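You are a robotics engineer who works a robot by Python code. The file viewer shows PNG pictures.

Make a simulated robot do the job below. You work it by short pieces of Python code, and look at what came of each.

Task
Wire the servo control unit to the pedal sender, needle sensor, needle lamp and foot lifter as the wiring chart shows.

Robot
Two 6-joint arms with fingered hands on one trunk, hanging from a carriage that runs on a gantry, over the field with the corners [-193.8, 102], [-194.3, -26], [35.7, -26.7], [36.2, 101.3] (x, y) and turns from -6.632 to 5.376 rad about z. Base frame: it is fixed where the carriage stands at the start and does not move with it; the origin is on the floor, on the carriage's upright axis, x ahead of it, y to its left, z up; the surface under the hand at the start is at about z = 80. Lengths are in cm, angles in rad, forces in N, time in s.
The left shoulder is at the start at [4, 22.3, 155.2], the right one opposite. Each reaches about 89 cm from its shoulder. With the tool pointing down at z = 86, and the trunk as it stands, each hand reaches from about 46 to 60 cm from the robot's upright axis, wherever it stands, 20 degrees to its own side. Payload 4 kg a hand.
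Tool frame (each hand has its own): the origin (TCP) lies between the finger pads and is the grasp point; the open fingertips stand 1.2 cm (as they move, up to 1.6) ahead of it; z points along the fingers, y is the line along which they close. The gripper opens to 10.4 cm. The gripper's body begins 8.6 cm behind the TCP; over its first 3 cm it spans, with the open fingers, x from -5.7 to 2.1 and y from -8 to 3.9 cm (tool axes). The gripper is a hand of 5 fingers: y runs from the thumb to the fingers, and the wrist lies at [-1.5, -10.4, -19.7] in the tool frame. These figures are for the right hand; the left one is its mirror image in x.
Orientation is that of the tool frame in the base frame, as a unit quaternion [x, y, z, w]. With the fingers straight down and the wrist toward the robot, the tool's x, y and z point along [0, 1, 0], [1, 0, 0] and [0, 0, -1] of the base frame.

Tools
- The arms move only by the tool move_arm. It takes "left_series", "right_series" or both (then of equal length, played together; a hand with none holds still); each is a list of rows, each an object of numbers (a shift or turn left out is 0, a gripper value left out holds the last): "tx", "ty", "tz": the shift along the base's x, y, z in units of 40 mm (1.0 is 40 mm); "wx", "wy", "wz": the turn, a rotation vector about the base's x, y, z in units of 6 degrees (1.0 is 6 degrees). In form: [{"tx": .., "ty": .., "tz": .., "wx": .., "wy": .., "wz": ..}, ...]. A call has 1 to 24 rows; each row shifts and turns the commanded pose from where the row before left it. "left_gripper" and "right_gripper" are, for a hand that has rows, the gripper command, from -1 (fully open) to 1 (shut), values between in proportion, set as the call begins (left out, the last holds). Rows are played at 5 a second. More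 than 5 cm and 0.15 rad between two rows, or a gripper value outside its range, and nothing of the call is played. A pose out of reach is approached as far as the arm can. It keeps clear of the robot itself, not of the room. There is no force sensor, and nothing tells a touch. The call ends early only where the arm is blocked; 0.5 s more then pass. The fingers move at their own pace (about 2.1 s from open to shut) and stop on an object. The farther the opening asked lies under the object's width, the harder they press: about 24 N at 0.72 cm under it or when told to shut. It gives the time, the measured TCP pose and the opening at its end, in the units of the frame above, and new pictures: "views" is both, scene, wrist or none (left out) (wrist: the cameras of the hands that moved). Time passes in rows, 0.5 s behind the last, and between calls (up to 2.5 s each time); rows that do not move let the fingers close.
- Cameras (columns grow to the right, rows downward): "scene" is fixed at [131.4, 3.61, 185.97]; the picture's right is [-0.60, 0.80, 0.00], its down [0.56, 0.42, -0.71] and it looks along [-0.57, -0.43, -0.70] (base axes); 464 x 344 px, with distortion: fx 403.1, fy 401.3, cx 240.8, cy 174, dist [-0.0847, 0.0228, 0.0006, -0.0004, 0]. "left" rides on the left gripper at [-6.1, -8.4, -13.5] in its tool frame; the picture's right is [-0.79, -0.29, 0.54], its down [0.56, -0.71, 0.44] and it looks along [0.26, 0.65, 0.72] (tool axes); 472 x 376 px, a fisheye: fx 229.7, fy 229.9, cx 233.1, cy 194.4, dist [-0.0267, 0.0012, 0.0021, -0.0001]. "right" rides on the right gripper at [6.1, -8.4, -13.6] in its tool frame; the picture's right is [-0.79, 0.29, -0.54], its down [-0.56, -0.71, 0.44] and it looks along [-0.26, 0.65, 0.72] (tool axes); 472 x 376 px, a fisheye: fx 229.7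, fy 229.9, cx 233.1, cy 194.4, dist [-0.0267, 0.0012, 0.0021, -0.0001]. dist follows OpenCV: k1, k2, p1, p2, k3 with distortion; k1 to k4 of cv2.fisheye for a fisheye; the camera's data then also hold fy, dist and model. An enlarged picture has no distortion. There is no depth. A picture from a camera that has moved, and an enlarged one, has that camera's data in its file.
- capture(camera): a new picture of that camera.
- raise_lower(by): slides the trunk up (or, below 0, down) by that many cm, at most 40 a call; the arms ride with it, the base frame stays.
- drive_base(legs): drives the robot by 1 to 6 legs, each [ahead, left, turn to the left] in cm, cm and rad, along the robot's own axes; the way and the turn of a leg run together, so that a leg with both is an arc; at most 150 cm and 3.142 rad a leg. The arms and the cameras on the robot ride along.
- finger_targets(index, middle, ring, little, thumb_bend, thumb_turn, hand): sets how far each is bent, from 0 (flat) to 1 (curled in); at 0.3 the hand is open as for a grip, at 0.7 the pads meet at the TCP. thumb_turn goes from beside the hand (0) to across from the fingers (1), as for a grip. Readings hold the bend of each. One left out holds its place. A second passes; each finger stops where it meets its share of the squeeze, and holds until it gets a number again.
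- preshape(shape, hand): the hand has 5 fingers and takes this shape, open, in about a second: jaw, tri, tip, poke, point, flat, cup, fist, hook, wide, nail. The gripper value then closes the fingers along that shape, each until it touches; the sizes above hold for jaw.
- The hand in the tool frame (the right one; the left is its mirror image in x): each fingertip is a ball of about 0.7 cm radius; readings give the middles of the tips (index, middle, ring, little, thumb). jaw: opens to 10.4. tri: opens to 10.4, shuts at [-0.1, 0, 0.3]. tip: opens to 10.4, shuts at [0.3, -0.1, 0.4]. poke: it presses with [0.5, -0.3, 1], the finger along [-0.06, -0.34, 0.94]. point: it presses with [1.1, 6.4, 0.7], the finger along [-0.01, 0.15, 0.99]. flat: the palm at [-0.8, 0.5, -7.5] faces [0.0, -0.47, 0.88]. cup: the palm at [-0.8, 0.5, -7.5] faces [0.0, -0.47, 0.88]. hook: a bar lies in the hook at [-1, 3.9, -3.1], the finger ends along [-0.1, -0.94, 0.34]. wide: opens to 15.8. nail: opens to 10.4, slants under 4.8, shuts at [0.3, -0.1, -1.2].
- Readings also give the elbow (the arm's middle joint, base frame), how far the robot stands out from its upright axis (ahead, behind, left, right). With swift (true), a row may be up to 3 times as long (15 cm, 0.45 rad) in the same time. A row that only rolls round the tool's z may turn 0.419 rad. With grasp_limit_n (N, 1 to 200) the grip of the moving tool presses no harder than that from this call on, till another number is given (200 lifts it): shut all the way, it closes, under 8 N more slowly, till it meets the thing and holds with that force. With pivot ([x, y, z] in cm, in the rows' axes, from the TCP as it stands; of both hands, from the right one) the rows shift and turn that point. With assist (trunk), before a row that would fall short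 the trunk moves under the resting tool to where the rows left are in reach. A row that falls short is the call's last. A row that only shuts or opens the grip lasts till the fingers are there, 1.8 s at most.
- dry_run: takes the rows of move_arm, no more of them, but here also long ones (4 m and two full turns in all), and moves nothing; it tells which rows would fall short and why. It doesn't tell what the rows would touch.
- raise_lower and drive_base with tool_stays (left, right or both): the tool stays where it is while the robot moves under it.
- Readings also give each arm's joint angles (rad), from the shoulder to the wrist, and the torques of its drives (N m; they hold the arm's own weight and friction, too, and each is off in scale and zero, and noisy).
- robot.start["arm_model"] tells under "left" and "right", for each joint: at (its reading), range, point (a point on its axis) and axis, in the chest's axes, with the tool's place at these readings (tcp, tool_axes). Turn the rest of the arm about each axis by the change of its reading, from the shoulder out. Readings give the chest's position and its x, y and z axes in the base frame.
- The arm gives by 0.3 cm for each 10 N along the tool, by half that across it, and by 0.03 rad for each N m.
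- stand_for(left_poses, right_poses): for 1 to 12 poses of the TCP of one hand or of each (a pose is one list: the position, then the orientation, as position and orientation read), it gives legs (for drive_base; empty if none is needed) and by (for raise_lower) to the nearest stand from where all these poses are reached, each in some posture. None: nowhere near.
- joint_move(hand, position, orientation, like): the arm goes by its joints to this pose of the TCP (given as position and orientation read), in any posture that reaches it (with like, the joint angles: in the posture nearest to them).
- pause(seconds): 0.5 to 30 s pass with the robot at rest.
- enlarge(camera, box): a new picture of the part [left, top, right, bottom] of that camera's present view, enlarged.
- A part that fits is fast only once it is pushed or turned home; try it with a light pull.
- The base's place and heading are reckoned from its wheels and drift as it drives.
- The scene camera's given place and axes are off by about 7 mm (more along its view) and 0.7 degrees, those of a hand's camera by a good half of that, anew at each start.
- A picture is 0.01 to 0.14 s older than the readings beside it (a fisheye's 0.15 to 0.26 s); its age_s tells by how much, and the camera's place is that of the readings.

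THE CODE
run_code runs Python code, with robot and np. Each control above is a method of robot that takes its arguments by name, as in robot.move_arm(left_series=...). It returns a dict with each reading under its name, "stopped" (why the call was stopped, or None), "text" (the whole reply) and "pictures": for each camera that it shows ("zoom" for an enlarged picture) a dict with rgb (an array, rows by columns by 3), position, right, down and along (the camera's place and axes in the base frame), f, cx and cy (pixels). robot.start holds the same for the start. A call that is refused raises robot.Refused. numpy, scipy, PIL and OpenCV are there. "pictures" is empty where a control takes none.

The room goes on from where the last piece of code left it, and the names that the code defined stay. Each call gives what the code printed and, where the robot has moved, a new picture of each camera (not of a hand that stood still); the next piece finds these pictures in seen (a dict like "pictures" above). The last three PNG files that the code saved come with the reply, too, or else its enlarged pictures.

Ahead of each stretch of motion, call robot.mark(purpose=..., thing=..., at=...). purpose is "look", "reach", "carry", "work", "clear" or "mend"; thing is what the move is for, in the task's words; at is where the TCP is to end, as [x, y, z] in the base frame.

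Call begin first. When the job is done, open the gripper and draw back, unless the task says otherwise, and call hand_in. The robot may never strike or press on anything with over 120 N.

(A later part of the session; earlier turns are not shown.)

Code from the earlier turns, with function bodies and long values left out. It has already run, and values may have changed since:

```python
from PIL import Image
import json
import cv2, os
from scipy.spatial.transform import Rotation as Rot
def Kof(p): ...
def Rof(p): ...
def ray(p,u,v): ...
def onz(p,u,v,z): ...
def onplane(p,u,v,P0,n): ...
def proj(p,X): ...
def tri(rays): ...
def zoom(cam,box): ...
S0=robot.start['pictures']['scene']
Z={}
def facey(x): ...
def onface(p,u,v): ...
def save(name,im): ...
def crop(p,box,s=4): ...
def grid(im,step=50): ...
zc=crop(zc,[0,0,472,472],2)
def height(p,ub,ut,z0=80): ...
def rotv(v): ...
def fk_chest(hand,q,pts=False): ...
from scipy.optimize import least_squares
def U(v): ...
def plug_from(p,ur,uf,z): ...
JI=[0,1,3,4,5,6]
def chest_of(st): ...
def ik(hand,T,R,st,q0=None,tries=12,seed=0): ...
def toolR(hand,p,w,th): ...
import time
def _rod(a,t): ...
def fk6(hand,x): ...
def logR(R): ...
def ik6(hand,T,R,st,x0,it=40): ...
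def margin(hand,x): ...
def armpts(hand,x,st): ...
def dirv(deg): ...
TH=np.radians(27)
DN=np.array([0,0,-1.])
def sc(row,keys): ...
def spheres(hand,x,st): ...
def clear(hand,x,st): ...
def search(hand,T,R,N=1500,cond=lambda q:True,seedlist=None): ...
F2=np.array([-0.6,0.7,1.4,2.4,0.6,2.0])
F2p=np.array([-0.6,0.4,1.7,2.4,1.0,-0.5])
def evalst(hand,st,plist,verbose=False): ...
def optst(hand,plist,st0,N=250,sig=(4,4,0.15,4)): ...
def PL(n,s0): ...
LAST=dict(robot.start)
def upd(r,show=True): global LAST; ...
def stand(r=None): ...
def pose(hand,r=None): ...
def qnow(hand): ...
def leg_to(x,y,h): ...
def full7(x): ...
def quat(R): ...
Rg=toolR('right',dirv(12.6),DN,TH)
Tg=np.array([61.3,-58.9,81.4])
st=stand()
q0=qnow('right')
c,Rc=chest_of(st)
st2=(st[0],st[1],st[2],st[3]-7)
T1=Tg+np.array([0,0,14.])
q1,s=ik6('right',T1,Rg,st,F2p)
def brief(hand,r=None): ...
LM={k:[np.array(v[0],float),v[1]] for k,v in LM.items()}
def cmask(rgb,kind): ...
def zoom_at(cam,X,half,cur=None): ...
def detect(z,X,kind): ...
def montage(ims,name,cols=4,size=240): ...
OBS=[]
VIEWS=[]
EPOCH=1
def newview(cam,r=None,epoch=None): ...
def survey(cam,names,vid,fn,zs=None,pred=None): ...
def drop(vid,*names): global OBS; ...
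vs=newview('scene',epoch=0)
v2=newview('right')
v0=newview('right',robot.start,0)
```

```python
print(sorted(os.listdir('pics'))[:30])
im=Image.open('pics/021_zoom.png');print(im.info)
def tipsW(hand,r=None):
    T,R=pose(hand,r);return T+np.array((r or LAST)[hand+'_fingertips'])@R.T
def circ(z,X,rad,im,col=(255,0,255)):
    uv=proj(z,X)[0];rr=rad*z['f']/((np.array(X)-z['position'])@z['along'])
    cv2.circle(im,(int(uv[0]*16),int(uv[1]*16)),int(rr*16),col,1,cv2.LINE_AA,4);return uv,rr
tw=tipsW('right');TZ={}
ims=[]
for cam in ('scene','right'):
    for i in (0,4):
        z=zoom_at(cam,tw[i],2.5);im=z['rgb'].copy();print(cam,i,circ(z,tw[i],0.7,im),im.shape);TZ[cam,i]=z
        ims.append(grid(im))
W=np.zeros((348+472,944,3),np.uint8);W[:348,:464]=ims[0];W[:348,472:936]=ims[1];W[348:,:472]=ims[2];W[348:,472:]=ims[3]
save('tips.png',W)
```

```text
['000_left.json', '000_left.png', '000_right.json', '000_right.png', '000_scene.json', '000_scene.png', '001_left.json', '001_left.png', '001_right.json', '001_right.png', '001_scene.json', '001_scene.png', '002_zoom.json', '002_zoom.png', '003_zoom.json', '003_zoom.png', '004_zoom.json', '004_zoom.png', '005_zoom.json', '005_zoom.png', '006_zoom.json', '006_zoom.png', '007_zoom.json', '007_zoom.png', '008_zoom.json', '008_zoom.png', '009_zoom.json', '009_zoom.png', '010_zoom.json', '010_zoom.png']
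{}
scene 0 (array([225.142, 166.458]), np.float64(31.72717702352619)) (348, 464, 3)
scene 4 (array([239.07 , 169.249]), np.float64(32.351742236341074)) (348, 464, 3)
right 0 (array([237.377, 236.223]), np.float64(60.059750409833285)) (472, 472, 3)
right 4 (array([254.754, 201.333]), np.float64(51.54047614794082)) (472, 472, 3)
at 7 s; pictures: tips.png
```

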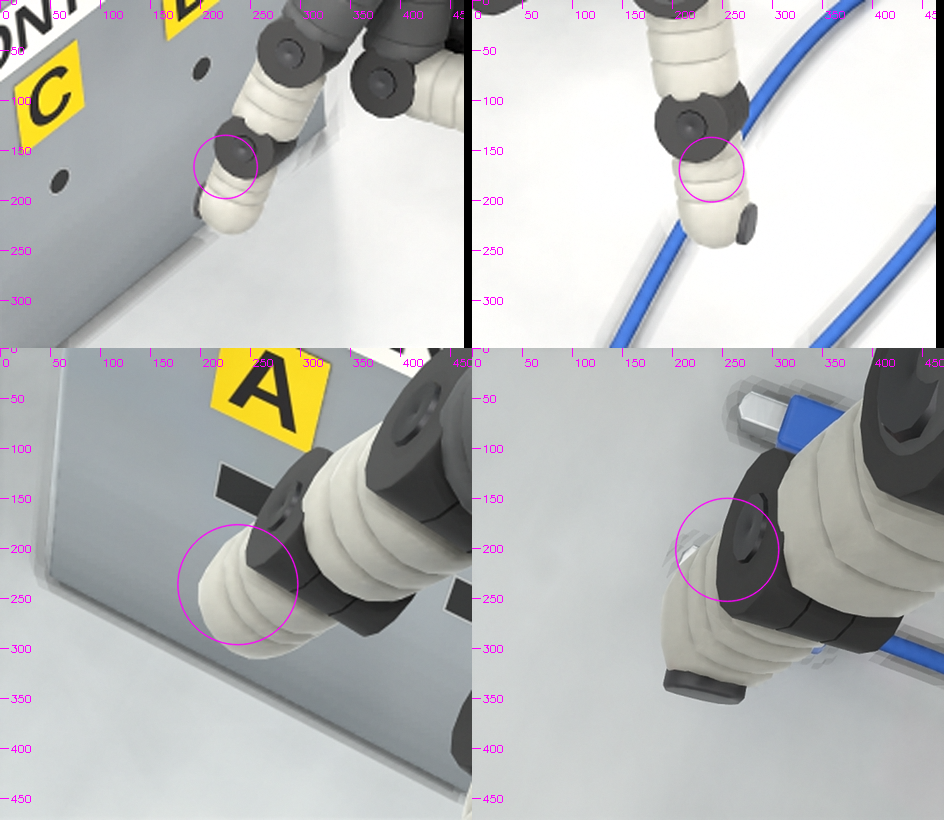

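```python
def loadpic(n):
    d=json.load(open('pics/%s.json'%n));d={k:(np.array(v) if isinstance(v,list) else v) for k,v in d.items()}
    d['rgb']=np.array(Image.open('pics/%s.png'%n).convert('RGB'));return d
c21=loadpic('021_zoom');print({k:v for k,v in c21.items() if k!='rgb'})
def addobs(vid,n,z,uv,**k):
    o,d=ray(z,*uv);OBS.append(dict(v=vid,n=n,o=o,d=d,**k))
b_=detect(Z['lamp'],LM['lift'][0],'dark');addobs(vs,'lift',Z['lamp'],b_[1]);print(b_[1])
addobs(v0,'lamp',c21,(68.7,147.8));addobs(v0,'lift',c21,(44.3,429.7))
TOBS=[]
def addtip(vid,hand,i,z,uv,sig=0.1):
    o,d=ray(z,*uv);T,R=pose(hand);TOBS.append(dict(v=vid,hand=hand,X=tipsW(hand)[i],epoch=EPOCH,o=o,d=d,sig=sig,i=i))
addtip(vs,'right',0,TZ['scene',0],(231,202));addtip(vs,'right',4,TZ['scene',4],(238,215),0.2)
addtip(v2,'right',0,TZ['right',0],(258,252));addtip(v2,'right',4,TZ['right',4],(243,274),0.3)
EPC={0:np.array([0,0.]),1:np.array([33.4,-24.2])}
CAL={}
PLH={'g':0.68,'r':0.68,'b':0.82,'y':0.82}
def BA(verbose=True,use=None):
    names=sorted({o['n'] for o in OBS});ni={n:i for i,n in enumerate(names)};ne=max(EPC)+1;nv=len(VIEWS)
    def unpack(x):
        k=0;C={}
        for cam in('scene','right','left'):C[cam]=(x[k:k+3],x[k+3:k+6]);k+=6
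        E=x[k:k+3*ne].reshape(ne,3);k+=3*ne;V=x[k:k+6*nv].reshape(nv,6);k+=6*nv;tz,sz=x[k:k+2];k+=2
        return C,E,V,tz,sz,x[k:].reshape(-1,3)
    def res(x,info=None):
        C,E,V,tz,sz,L=unpack(x);out=[]
        RE=[_rod(np.array([0,0,1.]),e[2]) for e in E]
        def e2w(e,X):c=np.r_[EPC[e],0];return RE[e]@(X-c)+c+np.r_[E[e][:2],0]
        RC={c:rotv(C[c][1]) for c in C};RV=Rot.from_rotvec(V[:,3:].copy()).as_matrix()
        def wr(o,noise=True):
            v=VIEWS[o['v']];cam=v['cam']
            if cam=='scene':return o['o']+C[cam][0],RC[cam]@o['d']
            R=v['R'];oo=o['o']+R@C[cam][0];dd=R@RC[cam]@R.T@o['d']
            if noise:oo=v['T']+RV[o['v']]@(oo-v['T'])+V[o['v'],:3];dd=RV[o['v']]@dd
            return e2w(v['epoch'],oo),RE[v['epoch']]@dd
        for o in OBS:
            oo,dd=wr(o);X=L[ni[o['n']]];e=(X-oo)-dd*((X-oo)@dd);k=LM[o['n']][1]
            sg=o.get('sig',0.025 if k in('dark','yl') else 0.05);out.append(e/sg)
            if info is not None:info.append((o['v'],o['n'],round(float(np.linalg.norm(e)),3)))
        for o in TOBS:
            oo,dd=wr(o,False);X=e2w(o['epoch'],o['X']);e=(X-oo)-dd*((X-oo)@dd);out.append(e/o['sig'])
            if info is not None:info.append((o['v'],'tip%d'%o['i'],round(float(np.linalg.norm(e)),3)))
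        out+=[C['scene'][0]/0.7,C['scene'][1]/0.009]
        for cam in('right','left'):out+=[C[cam][0]/0.35,C[cam][1]/0.006]
        out.append(E[0]/[0.1,0.1,0.002])
        for e in range(1,ne):
            pe=E[e-1];d=EPC[e]-EPC[e-1];out.append((E[e]-pe-np.array([-d[1]*pe[2],d[0]*pe[2],0]))/[0.7,0.7,0.012])
        out.append((V/[0.06,0.06,0.06,0.002,0.002,0.002]).ravel());out.append([(tz-80)/2,(sz-85)/2])
        for n in names:
            X=L[ni[n]];k=LM[n][1];out.append((X-LM[n][0])/10)
            if k=='dark':out.append([(X[2]-sz)/0.03])
            elif k!='yl' and n[0] in PLH:out.append([(X[2]-tz-PLH[n[0]])/0.04])
        S=[n for n in('lift','lamp','D','C','B','A','ns','ped','lA','lB','lC','lD') if n in ni]
        P=np.array([L[ni[n]] for n in S]);A_=np.c_[P[:,0]-60,np.ones(len(P))];co=np.linalg.lstsq(A_,P[:,1],rcond=None)[0]
        rr=P[:,1]-A_@co;out.append(rr/np.array([0.4 if n in('lift','lamp','ns','ped') else 0.02 for n in S]))
        return np.concatenate([np.ravel(o) for o in out])
    x0=np.zeros(18+3*ne+6*nv+2+3*len(names));k=18+3*ne+6*nv;x0[k:k+2]=80,85;x0[k+2:]=np.array([LM[n][0] for n in names]).ravel()
    if CAL:
        x0[:18]=np.concatenate([np.r_[CAL['C'][c][0],CAL['C'][c][1]] for c in('scene','right','left')]);x0[18:18+CAL['E'].size]=CAL['E'].ravel()
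    r=least_squares(res,x0,x_scale='jac',loss='soft_l1',f_scale=2.5,max_nfev=25)
    C,E,V,tz,sz,L=unpack(r.x);CAL.update(C=C,E=E,V=V,tz=tz,sz=sz,L={n:L[ni[n]] for n in names})
    sd=np.sqrt(np.diag(np.linalg.inv(r.jac.T@r.jac)));sC,sE,sV,stz,ssz,sL=unpack(sd)
    if verbose:
        info=[];res(r.x,info);print('cost',round(r.cost,1),'worst',sorted(info,key=lambda i:-i[2])[:8])
        for c in C:print(c,C[c][0],np.degrees(C[c][1]),'sd',sC[c][0],np.degrees(sC[c][1]))
        print('drift',E[-1],'sd',sE[-1]);print('table %.2f +- %.2f socket z %.2f'%(tz,stz,sz))
        if verbose>1:
            for n in names:print(n,CAL['L'][n],w2e(CAL['L'][n]),sL[ni[n]])
def w2e(X,e=None):
    e=EPOCH if e is None else e;E=CAL['E'][e];c=np.r_[EPC[e],0];return rotv([0,0,-E[2]])@(np.array(X)-c-np.r_[E[:2],0])+c
t0=time.time();BA(2);print(time.time()-t0)
```

```text
{'position': array([ 24.86, -39.08, 121.77]), 'right': array([ 0.289, -0.789,  0.542]), 'down': array([-0.706, -0.558, -0.436]), 'along': array([ 0.647, -0.256, -0.718]), 'f': 388.4, 'cx': -49.0, 'cy': -134.0, 'age_s': 0.218}
[319.617 168.417]
cost 11.6 worst [(1, 'tip4', 0.275), (0, 'tip0', 0.099), (0, 'tip4', 0.093), (1, 'g1', 0.057), (0, 'g2', 0.054), (0, 'g1', 0.053), (1, 'g2', 0.049), (2, 'r1', 0.043)]
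scene [0.455 0.008 0.164] [-0.063  0.535  0.138] sd [0.508 0.5   0.49 ] [0.154 0.129 0.237]
right [0.033 0.737 0.517] [ 0.461  0.232 -0.049] sd [0.124 0.145 0.135] [0.159 0.134 0.234]
left [ 0. -0.  0.] [-0. -0.  0.] sd [0.35 0.35 0.35] [0.344 0.344 0.344]
drift [ 0.101  0.037 -0.002] sd [0.271 0.232 0.004]
table 80.13 +- 0.18 socket z 85.37
A [ 68.411 -75.999  85.371] [ 68.416 -75.965  85.371] [0.283 0.31  0.169]
B [ 63.181 -75.971  85.371] [ 63.186 -75.947  85.371] [0.273 0.3   0.169]
C [ 57.947 -75.942  85.37 ] [ 57.952 -75.928  85.37 ] [0.265 0.292 0.169]
D [ 52.722 -75.913  85.37 ] [ 52.727 -75.911  85.37 ] [0.258 0.287 0.169]
b1 [ 59.898 -55.533  80.948] [ 59.862 -55.515  80.948] [0.23  0.229 0.178]
b2 [ 60.763 -59.453  80.937] [ 60.734 -59.434  80.937] [0.236 0.24  0.178]
g1 [ 92.041 -63.189  80.806] [ 92.02  -63.106  80.806] [0.324 0.331 0.178]
g2 [ 89.769 -59.89   80.818] [ 89.741 -59.812  80.818] [0.313 0.315 0.178]
lA [ 68.431 -75.995  88.213] [ 68.437 -75.96   88.213] [0.287 0.309 0.16 ]
lB [ 63.181 -75.972  88.187] [ 63.186 -75.948  88.187] [0.276 0.3   0.167]
lC [ 57.95  -75.943  88.187] [ 57.955 -75.93   88.187] [0.268 0.293 0.167]
lD [ 52.721 -75.915  88.184] [ 52.726 -75.913  88.184] [0.262 0.287 0.167]
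lamp [ 34.433 -75.788  85.379] [ 34.438 -75.823  85.379] [0.241 0.28  0.167]
lift [ 16.296 -75.76   85.374] [ 16.301 -75.832  85.374] [0.267 0.306 0.172]
ns [ 86.725 -76.091  85.383] [ 86.731 -76.019  85.383] [0.329 0.354 0.167]
ped [104.812 -76.229  85.363] [104.818 -76.12   85.363] [0.386 0.415 0.17 ]
r1 [ 64.799 -39.692  80.832] [ 64.73  -39.665  80.832] [0.235 0.214 0.179]
r2 [ 64.709 -43.698  80.822] [ 64.648 -43.671  80.822] [0.234 0.217 0.178]
y1 [ 41.628 -36.711  80.939] [ 41.553 -36.731  80.939] [0.2   0.187 0.18 ]
y2 [ 45.521 -34.883  80.941] [ 45.442 -34.895  80.941] [0.204 0.188 0.18 ]
3.3613290786743164
at 7 s; pictures: none, as the robot has not moved
```

```python
from scipy.spatial.transform import Slerp
from scipy.interpolate import CubicSpline, PchipInterpolator
def rows_from(P,Rs):
    rows=[]
    for i in range(1,len(P)):
        d=(P[i]-P[i-1])/4;w=np.degrees(logR(Rs[i]@Rs[i-1].T))/6
        rows.append(dict(tx=float(d[0]),ty=float(d[1]),tz=float(d[2]),wx=float(w[0]),wy=float(w[1]),wz=float(w[2])))
    return rows
def path(hand,way,step=2.5,astep=0.11,n=None,start=None):
    """smooth path from the present pose through way-poses [(T,R),..]"""
    T0,R0_=start or pose(hand);W=[(T0,R0_)]+[(np.array(T,float),R) for T,R in way]
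    seg=[max(np.linalg.norm(W[i+1][0]-W[i][0])/step,np.linalg.norm(logR(W[i+1][1]@W[i][1].T))/astep,1e-3) for i in range(len(W)-1)]
    s=np.r_[0,np.cumsum(seg)];N=n or max(2,int(np.ceil(s[-1]*1.22)))
    u=np.linspace(0,1,N+1);u=0.6*u+0.4*(u*u*(3-2*u));t=np.clip(u*s[-1],0,s[-1])
    P=PchipInterpolator(s,np.array([w[0] for w in W]))(t);Rs=Slerp(s,Rot.from_matrix([w[1] for w in W]))(t).as_matrix()
    return P,Rs
def check(hand,P,Rs,st=None,q=None,verbose=False):
    st=st or stand();q=qnow(hand) if q is None else q;worst=[9,99,99,None];dq=0
    for T,R in zip(P,Rs):
        q2,s=ik6(hand,T,R,st,q)
        if q2 is None:print('IK fails at',T);return None
        dq=max(dq,np.abs(q2-q).max());q=q2;c=clear(hand,q,st)
        if verbose:print(T.round(1),q,round(s,1),c)
        worst[0]=min(worst[0],margin(hand,q));worst[1]=min(worst[1],s)
        if c[0]<worst[2]:worst[2:]=c[0],c[1]
    print('rows',len(P)-1,'margin %.2f sv %.1f clear %.1f %s'%tuple(worst),'max dq %.2f'%dq,'end q',q);return q
def play(hand,P,Rs,grip=None,**k):
    rows=rows_from(P,Rs)
    for i in range(0,len(rows),24):
        a={hand+'_series':rows[i:i+24]}
        if grip is not None:a[hand+'_gripper']=float(grip)
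        r=upd(robot.move_arm(**a,**k))
        if r['stopped']:break
    return r
def gval(o): return 1-2*o/10.4
PIN={'right':np.array([0.3,-0.1,0.4]),'left':np.array([-0.3,-0.1,0.4])}
pb2=w2e(CAL['L']['b2']);pd=dirv(12.6);Rg=toolR('right',pd,DN,TH)
Tg=pb2-0.15*pd+np.array([0,0,0.08])-Rg@PIN['right'];print(Tg)
P,Rs=path('right',[(Tg+[0,0,10.5],Rg)],n=6);check('right',P,Rs)
play('right',P,Rs,grip=gval(2.8));brief('right')
upd(robot.raise_lower(by=-7));brief('right')
```

```text
[ 60.172 -59.662  81.238]
rows 6 margin 0.17 sv 8.5 clear 15.7 shade max dq 0.03 end q [-0.936  0.415  1.851  2.514  1.048 -0.41 ]
t 8.7 pos [60.14, -59.55, 91.87] open 3.26 q [-0.937  0.415  1.857  2.515  1.056 -0.415] chest [33.46, -24.57, 155.2] stopped None
 tips [[0.71, 1.84, 0.43], [-1.09, -0.45, -4.62], [-2.53, -0.7, -5.52], [-4.16, -0.99, -6.2], [0.02, -2.53, 0.31]] bend [0.62, 0.93, 0.95, 0.96, 0.56, 1.0] tau [-6.92, 2.17, 0.73, 4.0, -0.16, 0.57, -0.13]
t 10.1 pos [60.16, -59.41, 84.81] open 2.74 q [-0.934  0.41   1.854  2.512  1.052 -0.415] chest [33.65, -24.47, 148.31] stopped None
 tips [[0.79, 2.02, 0.37], [-1.04, -0.33, -4.7], [-2.53, -0.7, -5.52], [-4.22, -0.98, -6.11], [0.0, -2.15, 0.28]] bend [0.6, 0.93, 0.95, 0.96, 0.59, 1.0] tau [-6.1, 2.15, 0.94, 3.68, -0.2, 0.47, -0.06]
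at 10 s; pictures: scene, right, left
```

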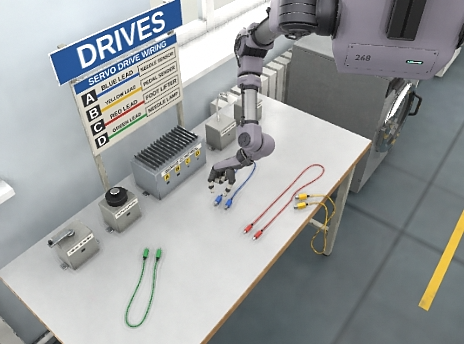

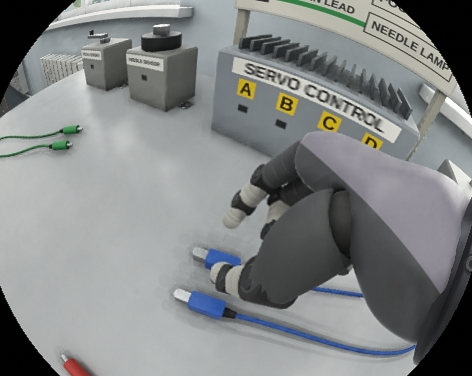

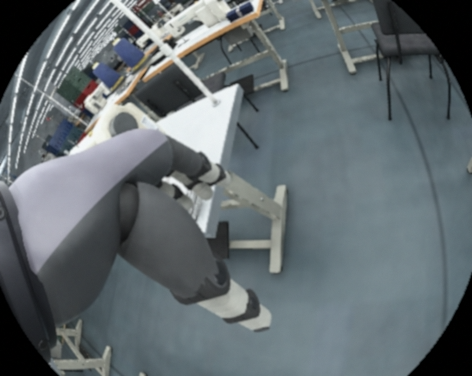

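```python
def refreshLM():
    for n in CAL['L']: LM[n][0]=CAL['L'][n].copy()
def cal(p,cam,r=None):
    """camera dict corrected by the fit, in the robot's present (drifted) frame"""
    q=dict(p);dp,dw=CAL['C'][cam]
    if cam=='scene':
        Rm=rotv([0,0,-CAL['E'][EPOCH][2]])@rotv(dw);q['position']=w2e(p['position']+dp)
    else:
        T,R=pose(cam,r);Rm=R@rotv(dw)@R.T;q['position']=p['position']+R@dp
    for k in('right','down','along'):q[k]=Rm@p[k]
    return q
def uncal(X,cam,cur):
    """a point that the raw camera model projects where the corrected one projects X"""
    c=cal(cur,cam);return cur['position']+Rof(cur).T@(Rof(c)@(np.array(X)-c['position']))
def czoom(cam,X,half,s=None):
    cur=robot.capture(camera=cam)['pictures'][cam];z=zoom_at(cam,uncal(X,cam,cur),half,cur)
    if z is None:return None
    z=cal(z,cam)
    return crop(z,[0,0,z['rgb'].shape[1],z['rgb'].shape[0]],s) if s else z
def csurvey(cam,names,fn='m.png'):
    vid=newview(cam) if cam!='scene' else vs;cur=robot.capture(camera=cam)['pictures'][cam]
    survey(cam,names,vid,fn,pred=lambda X:uncal(w2e(X),cam,cur));return vid
refreshLM()
v3=csurvey('right',['A','B','lA','lB','lC','ns','ped','g1','g2','r2','b1'])
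tw=tipsW('right')
zs_=czoom('scene',(tw[0]+tw[4])/2+[-2,0,-1],6,2);im=zs_['rgb'].copy()
for i in(0,4):print(circ(zs_,tw[i],0.7,im))
save('a.png',grid(im))
zh=czoom('right',(tw[0]+tw[4])/2+[0,0,-1],5,2);im=zh['rgb'].copy()
for i in(0,4):print(circ(zh,tw[i],0.7,im))
save('b.png',grid(im))
```

```text
(array([262.374, 345.386]), np.float64(41.38947775510431))
(array([503.398, 403.759]), np.float64(41.554709955502965))
(array([510.703, 217.99 ]), np.float64(57.15368538340711))
(array([457.733, 566.985]), np.float64(66.98120244429258))
at 10 s; pictures: m.png, a.png, b.png
```

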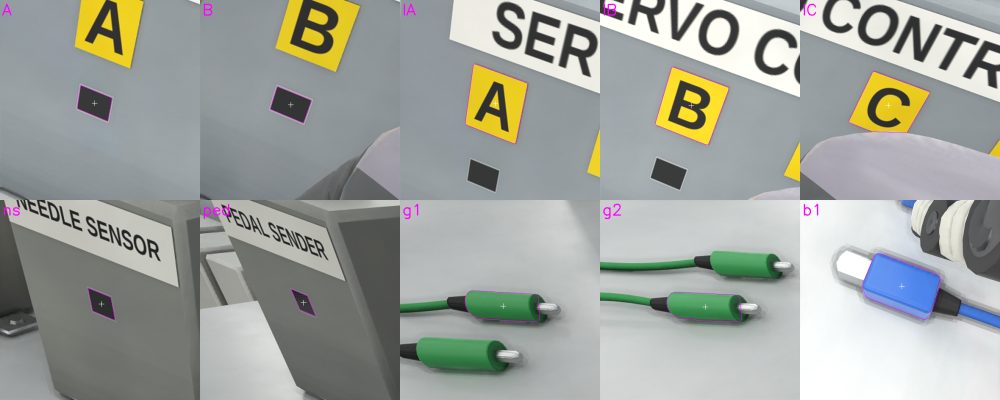

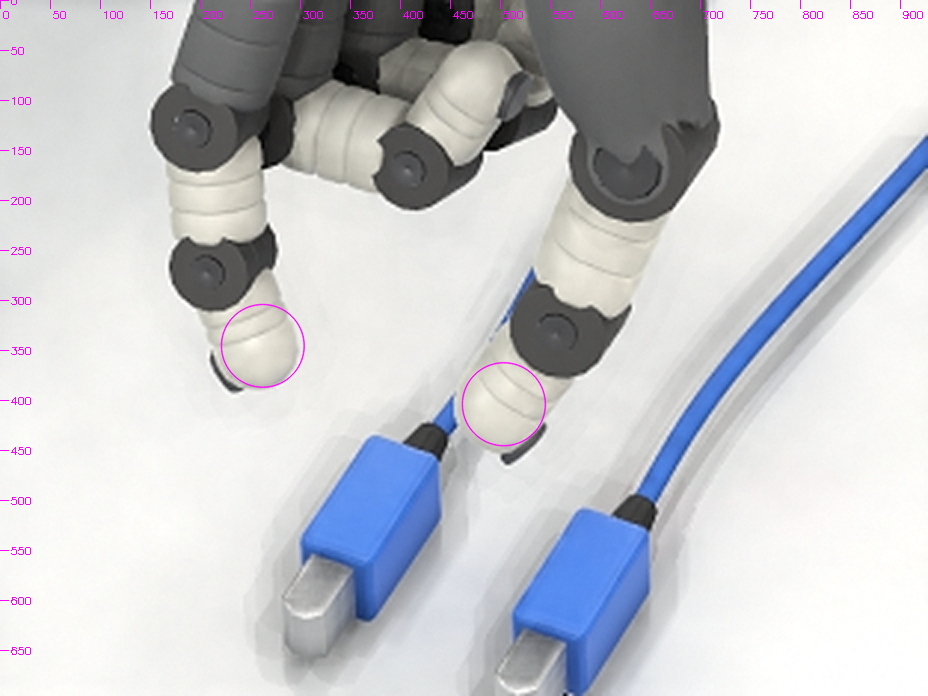

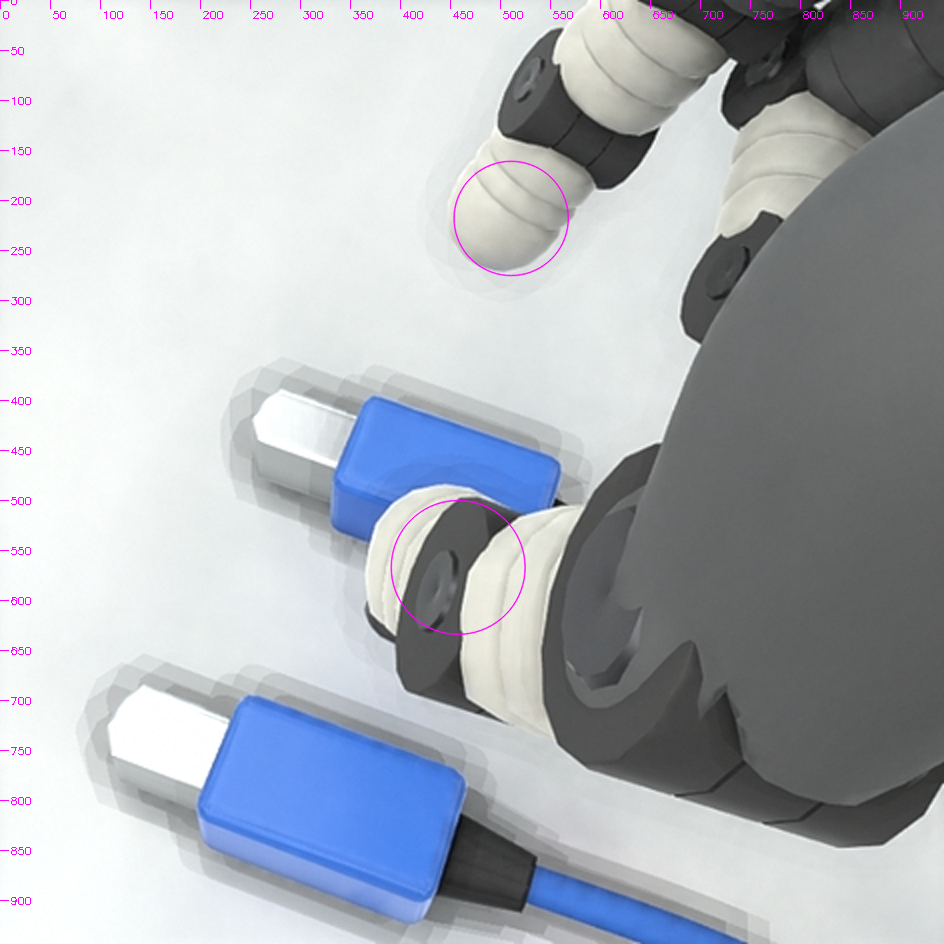

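```python
drop(v3,'lC')
def rawray(z,cam,uv):
    """undo cal() for a ray picked in a corrected picture"""
    o,d=ray(z,*uv);dp,dw=CAL['C'][cam]
    if cam=='scene':
        Rm=rotv([0,0,-CAL['E'][EPOCH][2]])@rotv(dw);return np.array(S0['position']),Rm.T@d
    T,R=pose(cam);Rm=R@rotv(dw)@R.T;return o-R@dp,Rm.T@d
def addtipc(vid,cam,hand,i,z,uv,sig=0.1):
    o,d=rawray(z,cam,uv);TOBS.append(dict(v=vid,hand=hand,X=tipsW(hand)[i],epoch=EPOCH,o=o,d=d,sig=sig,i=i))
addtipc(vs,'scene','right',0,zs_,(256,347),0.12);addtipc(vs,'scene','right',4,zs_,(503,408),0.15)
addtipc(v3,'right','right',0,zh,(505,216));addtipc(v3,'right','right',4,zh,(434,556),0.2)
BA(2)
# plug models: local x = axis (origin at the body's front face), y = narrow way, z = wide way
def boxedges(x0,x1,hy,hz):
    E=[]
    for y in(-hy,hy):
        for z in(-hz,hz):E.append([[x0,y,z],[x1,y,z]])
    for x in(x0,x1):
        for y in(-hy,hy):E.append([[x,y,-hz],[x,y,hz]])
        for z in(-hz,hz):E.append([[x,-hy,z],[x,hy,z]])
    return E
def ring(x,r,n=24):
    a=np.linspace(0,2*np.pi,n+1);P=np.c_[np.full(n+1,x),r*np.cos(a),r*np.sin(a)];return [[P[i],P[i+1]] for i in range(n)]
DIM=dict(L=2.7,hy=0.65,hz=0.83,ml=1.4,my=0.375,mz=0.585,rr=0.68,pl=0.85,pr=0.26)
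def model(kind):
    D=DIM
    if kind=='rect':return np.array(boxedges(-D['L'],0,D['hy'],D['hz'])+boxedges(0,D['ml'],D['my'],D['mz']))
    return np.array(ring(0,D['rr'])+ring(-D['L'],D['rr'])+ring(0,D['pr'])+ring(D['pl'],D['pr']*0.6)+[[[-D['L']-1,0,0],[D['pl'],0,0]]])
def drawE(z,im,E,col=(255,0,255)):
    uv=proj(z,np.array(E).reshape(-1,3)).reshape(-1,2,2)
    for a_,b_ in uv:cv2.line(im,tuple((a_*16).astype(int).tolist()),tuple((b_*16).astype(int).tolist()),col,1,cv2.LINE_AA,4)
def drawplug(z,im,F,Rp,kind,col=(255,0,255)): drawE(z,im,model(kind)@Rp.T+F,col)
def lying(p): p=U(p);return np.c_[p,np.cross([0,0,1.],p),[0,0,1.]]
pb2=w2e(CAL['L']['b2']);pb1=w2e(CAL['L']['b1'])
for cam,fn in(('scene','a.png'),('right','b.png')):
    z=czoom(cam,(pb1+pb2)/2,4,2);im=z['rgb'].copy()
    for c_ in(pb1,pb2):drawplug(z,im,c_+1.35*pd,lying(pd),'rect')
    save(fn,grid(im))
```

```text
cost 19.1 worst [(3, 'tip4', 0.23), (1, 'tip4', 0.212), (0, 'tip0', 0.15), (0, 'g1', 0.079), (0, 'tip4', 0.079), (0, 'g2', 0.076), (0, 'tip0', 0.064), (3, 'g1', 0.057)]
scene [ 0.205 -0.105 -0.077] [-0.132  0.526  0.111] sd [0.429 0.474 0.412] [0.138 0.114 0.231]
right [-0.004  0.816  0.512] [0.56  0.197 0.032] sd [0.097 0.098 0.111] [0.148 0.108 0.223]
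left [ 0.  0. -0.] [-0.  0.  0.] sd [0.35 0.35 0.35] [0.344 0.344 0.344]
drift [ 0.018 -0.062 -0.002] sd [0.235 0.203 0.004]
table 80.20 +- 0.13 socket z 85.45
A [ 68.295 -76.012  85.447] [ 68.393 -75.872  85.447] [0.259 0.269 0.123]
B [ 63.073 -75.982  85.443] [ 63.171 -75.854  85.443] [0.254 0.259 0.124]
C [ 57.85  -75.951  85.448] [ 57.947 -75.835  85.448] [0.248 0.251 0.125]
D [ 52.638 -75.92   85.449] [ 52.736 -75.815  85.449] [0.243 0.244 0.125]
b1 [ 59.844 -55.595  81.023] [ 59.896 -55.474  81.023] [0.211 0.209 0.131]
b2 [ 60.674 -59.503  81.012] [ 60.735 -59.38   81.012] [0.217 0.218 0.131]
g1 [ 91.874 -63.225  80.878] [ 91.943 -63.033  80.878] [0.278 0.308 0.13 ]
g2 [ 89.608 -59.935  80.89 ] [ 89.67  -59.748  80.89 ] [0.269 0.295 0.13 ]
lA [ 68.298 -76.013  88.29 ] [ 68.395 -75.873  88.29 ] [0.26  0.268 0.118]
lB [ 63.074 -75.982  88.285] [ 63.172 -75.854  88.285] [0.254 0.259 0.119]
lC [ 57.851 -75.952  88.258] [ 57.949 -75.836  88.258] [0.251 0.251 0.127]
lD [ 52.635 -75.921  88.255] [ 52.733 -75.816  88.255] [0.246 0.244 0.127]
lamp [ 34.402 -75.779  85.461] [ 34.5   -75.715  85.461] [0.228 0.236 0.124]
lift [ 16.299 -75.751  85.451] [ 16.396 -75.727  85.451] [0.246 0.261 0.128]
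ns [ 86.553 -76.124  85.456] [ 86.65  -75.943  85.456] [0.289 0.316 0.123]
ped [104.602 -76.267  85.447] [104.7   -76.046  85.447] [0.328 0.379 0.126]
r1 [ 64.717 -39.793  80.904] [ 64.734 -39.661  80.904] [0.212 0.203 0.133]
r2 [ 64.614 -43.794  80.892] [ 64.64  -43.662  80.892] [0.211 0.204 0.132]
y1 [ 41.623 -36.795  81.014] [ 41.634 -36.715  81.014] [0.182 0.174 0.133]
y2 [ 45.507 -34.976  81.017] [ 45.513 -34.887  81.017] [0.186 0.175 0.133]
at 10 s; pictures: a.png, b.png
```

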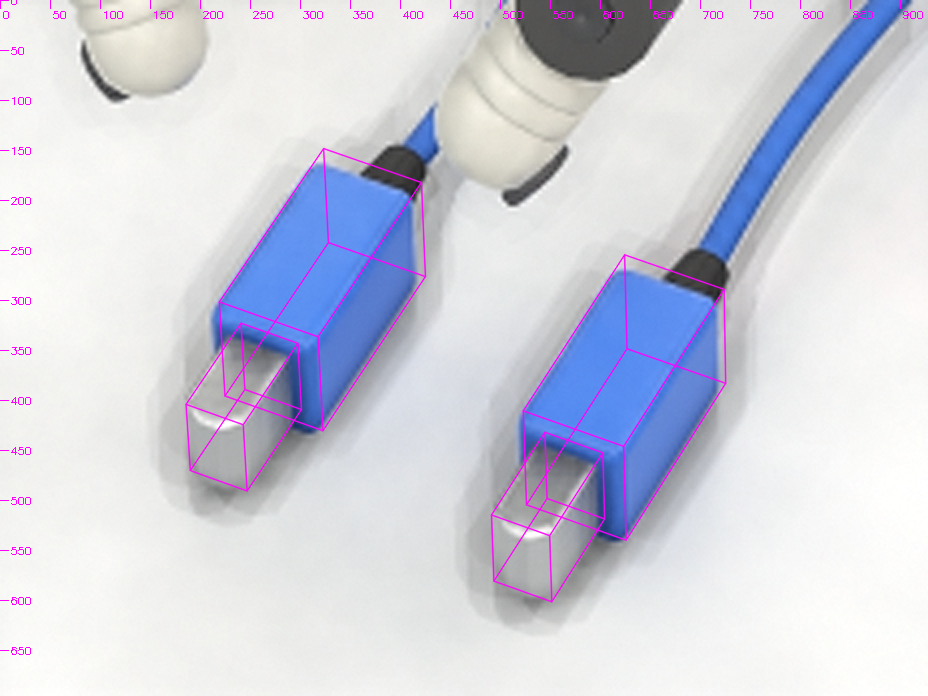

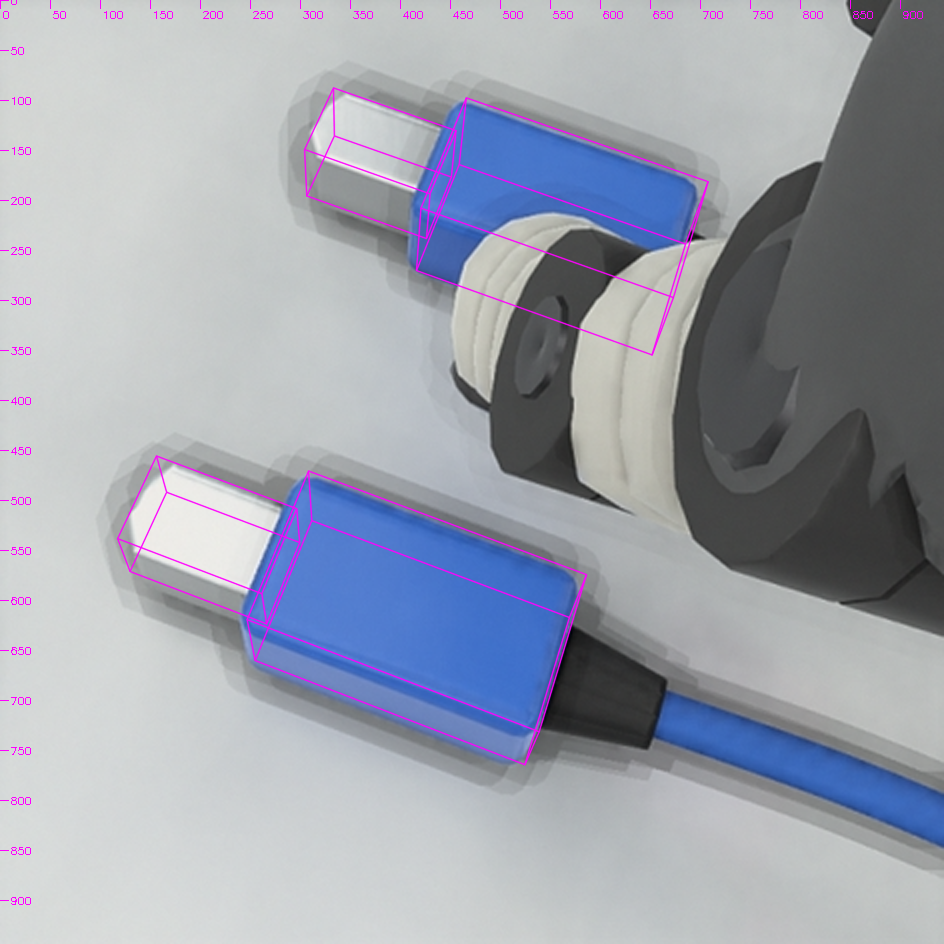

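```python
DIM['ml']=1.32
T,R=pose('right')
def ontool(z,uv,x): return (onplane(z,*uv,T+R[:,0]*x,R[:,0])-T)@R
print('index PIP',ontool(zs_,(196,127),1.9),'DIP',ontool(zs_,(208,272),1.7))
print('middle DIP',ontool(zs_,(410,170),-0.2),'middle low edge',ontool(zs_,(330,177),-1.0),ontool(zs_,(275,168),-1.0),ontool(zs_,(415,209),-1.0))
CL={'right':(np.array([0.70,1.30,0.42]),np.array([0.02,-1.42,0.30])),'left':(np.array([-0.70,1.30,0.42]),np.array([-0.02,-1.42,0.30]))}
def gframe(hand,th):
    a,b=CL[hand];c=U(a-b);z=U(np.array([0,0,1.])-c*c[2]);x=np.cross(c,z)*(1 if hand=='right' else -1)
    p=np.cos(th)*x+np.sin(th)*z;w=np.cos(th)*z-np.sin(th)*x
    return (a+b)/2,np.c_[p,np.cross(w,p),w]
def gpose(hand,X,p,w,th):
    m,G=gframe(hand,th);p=U(p);w=U(np.array(w)-p*(np.array(w)@p));R=np.c_[p,np.cross(w,p),w]@G.T
    return np.array(X)-R@m,R
for thd in(30,35,40):
    m,G=gframe('right',np.radians(thd))
    print(thd,{n:((np.array(v)-m)@G).round(1).tolist() for n,v in dict(cam=[6.1,-7.6,-13.1],ringPIP=[-3,3,-3.0],littlePIP=[-5,2.7,-4.0],ringDIP=[-2.8,0,-3.6],idxMCP=[1.4,3.1,-6.5]).items()})
```

```text
index PIP [ 1.9    3.474 -3.486] DIP [ 1.7    2.868 -0.979]
middle DIP [-0.2    0.383 -3.125] middle low edge [-1.     2.095 -2.204] [-1.     3.115 -2.035] [-1.     0.466 -2.149]
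30 {'cam': [-0.2, -6.5, -15.1], 'ringPIP': [-5.2, 2.0, -1.0], 'littlePIP': [-7.3, 1.2, -0.9], 'ringDIP': [-4.6, -0.9, -1.9], 'idxMCP': [-3.3, 3.0, -6.2]}
35 {'cam': [-1.5, -6.5, -15.1], 'ringPIP': [-5.3, 2.0, -0.5], 'littlePIP': [-7.3, 1.2, -0.2], 'ringDIP': [-4.8, -0.9, -1.4], 'idxMCP': [-3.8, 3.0, -5.9]}
40 {'cam': [-2.8, -6.5, -14.9], 'ringPIP': [-5.3, 2.0, -0.1], 'littlePIP': [-7.3, 1.2, 0.4], 'ringDIP': [-4.9, -0.9, -1.0], 'idxMCP': [-4.3, 3.0, -5.5]}
at 10 s; pictures: none, as the robot has not moved
```

```python
TH=np.radians(34)
X=pb2+0.08*pd-0.2*pd;X[2]=CAL['tz']+0.92
Tg,Rg=gpose('right',X,pd,DN,TH);print(Tg)
P,Rs=path('right',[(Tg+[0,0,2.3],Rg),(Tg,Rg)],step=0.8,astep=0.07);check('right',P,Rs)
robot.mark(purpose='reach',thing='blue lead, first plug',at=Tg.tolist())
play('right',P,Rs,grip=gval(2.25));brief('right')
def look(X,half,hand='right',fn=None,plug=None,tips=True,cams=None):
    out={}
    for cam in cams or('scene',hand):
        z=czoom(cam,X,half,2)
        if z is None:continue
        im=z['rgb'].copy()
        if plug is not None:drawplug(z,im,*plug)
        if tips:
            for i in(0,4):circ(z,tipsW(hand)[i],0.7,im,(0,200,200))
        save('%s_%s.png'%(fn or 'v',cam),grid(im));out[cam]=z
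    return out
zz=look(X,4)
```

```text
[ 60.118 -59.473  81.217]
rows 9 margin 0.22 sv 8.3 clear 9.5 table max dq 0.06 end q [-0.836  0.329  1.688  2.482  1.001 -0.16 ]
t 12.1 pos [60.22, -59.56, 81.26] open 2.13 q [-0.836  0.335  1.688  2.485  0.998 -0.161] chest [33.65, -24.48, 148.3] stopped None
 tips [[0.66, 1.75, 0.37], [-1.04, -0.33, -4.7], [-2.53, -0.7, -5.52], [-4.22, -1.0, -6.28], [-0.04, -1.95, 0.27]] bend [0.61, 0.93, 0.95, 0.96, 0.62, 1.0] tau [-6.39, 2.02, 0.94, 3.79, -0.18, 0.49, -0.1]
at 12 s; pictures: scene, right, v_scene.png, v_right.png
```

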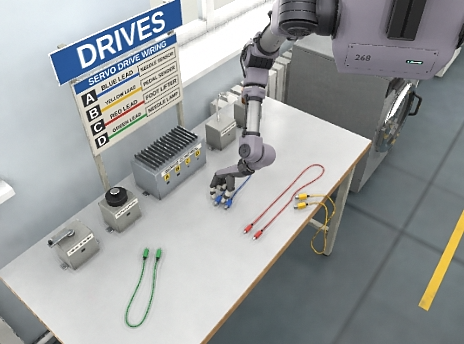

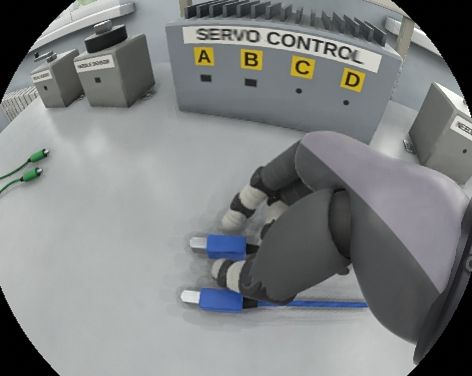

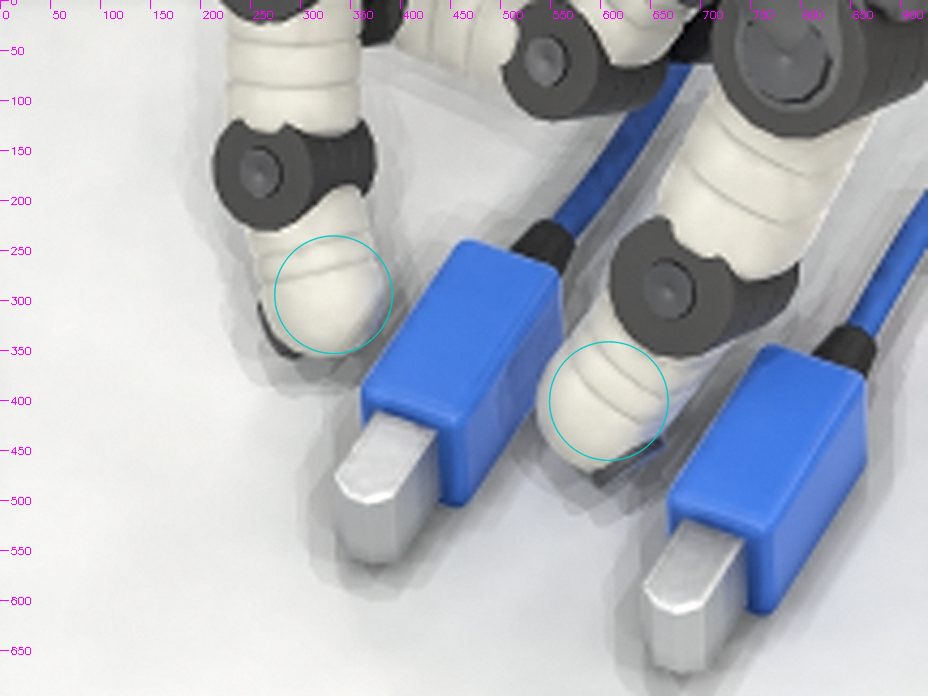

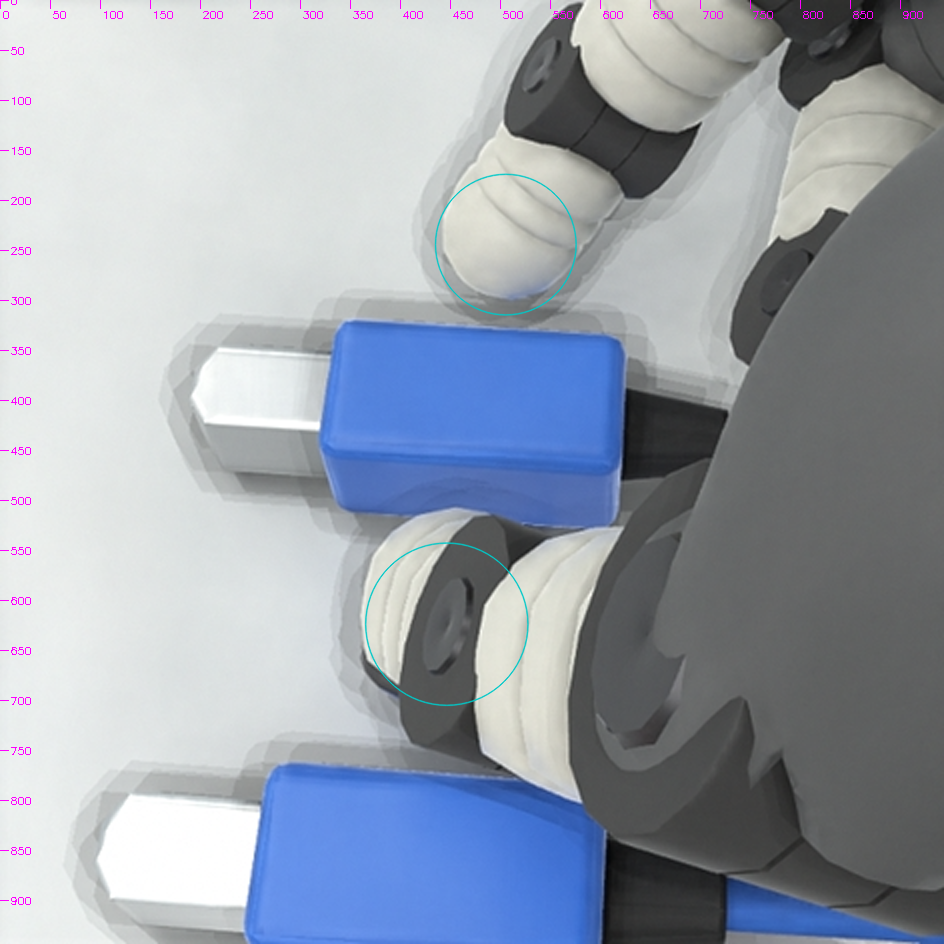

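```python
r=upd(robot.move_arm(right_series=[{'tx':0}],right_gripper=1.0));brief('right')
zz=look(X,4)
```

```text
t 13.4 pos [60.28, -59.53, 81.34] open 0.78 q [-0.836  0.333  1.691  2.485  1.    -0.161] chest [33.67, -24.48, 148.31] stopped None
 tips [[0.57, 0.87, 0.44], [-0.98, -0.35, -5.21], [-2.63, -0.63, -6.04], [-4.2, -0.99, -6.52], [-0.41, -1.09, 0.18]] bend [0.69, 0.96, 0.98, 0.98, 0.66, 1.0] tau [-7.59, 1.81, 1.01, 2.89, 0.2, 0.66, -0.21]
at 13 s; pictures: scene, right, v_scene.png, v_right.png
```

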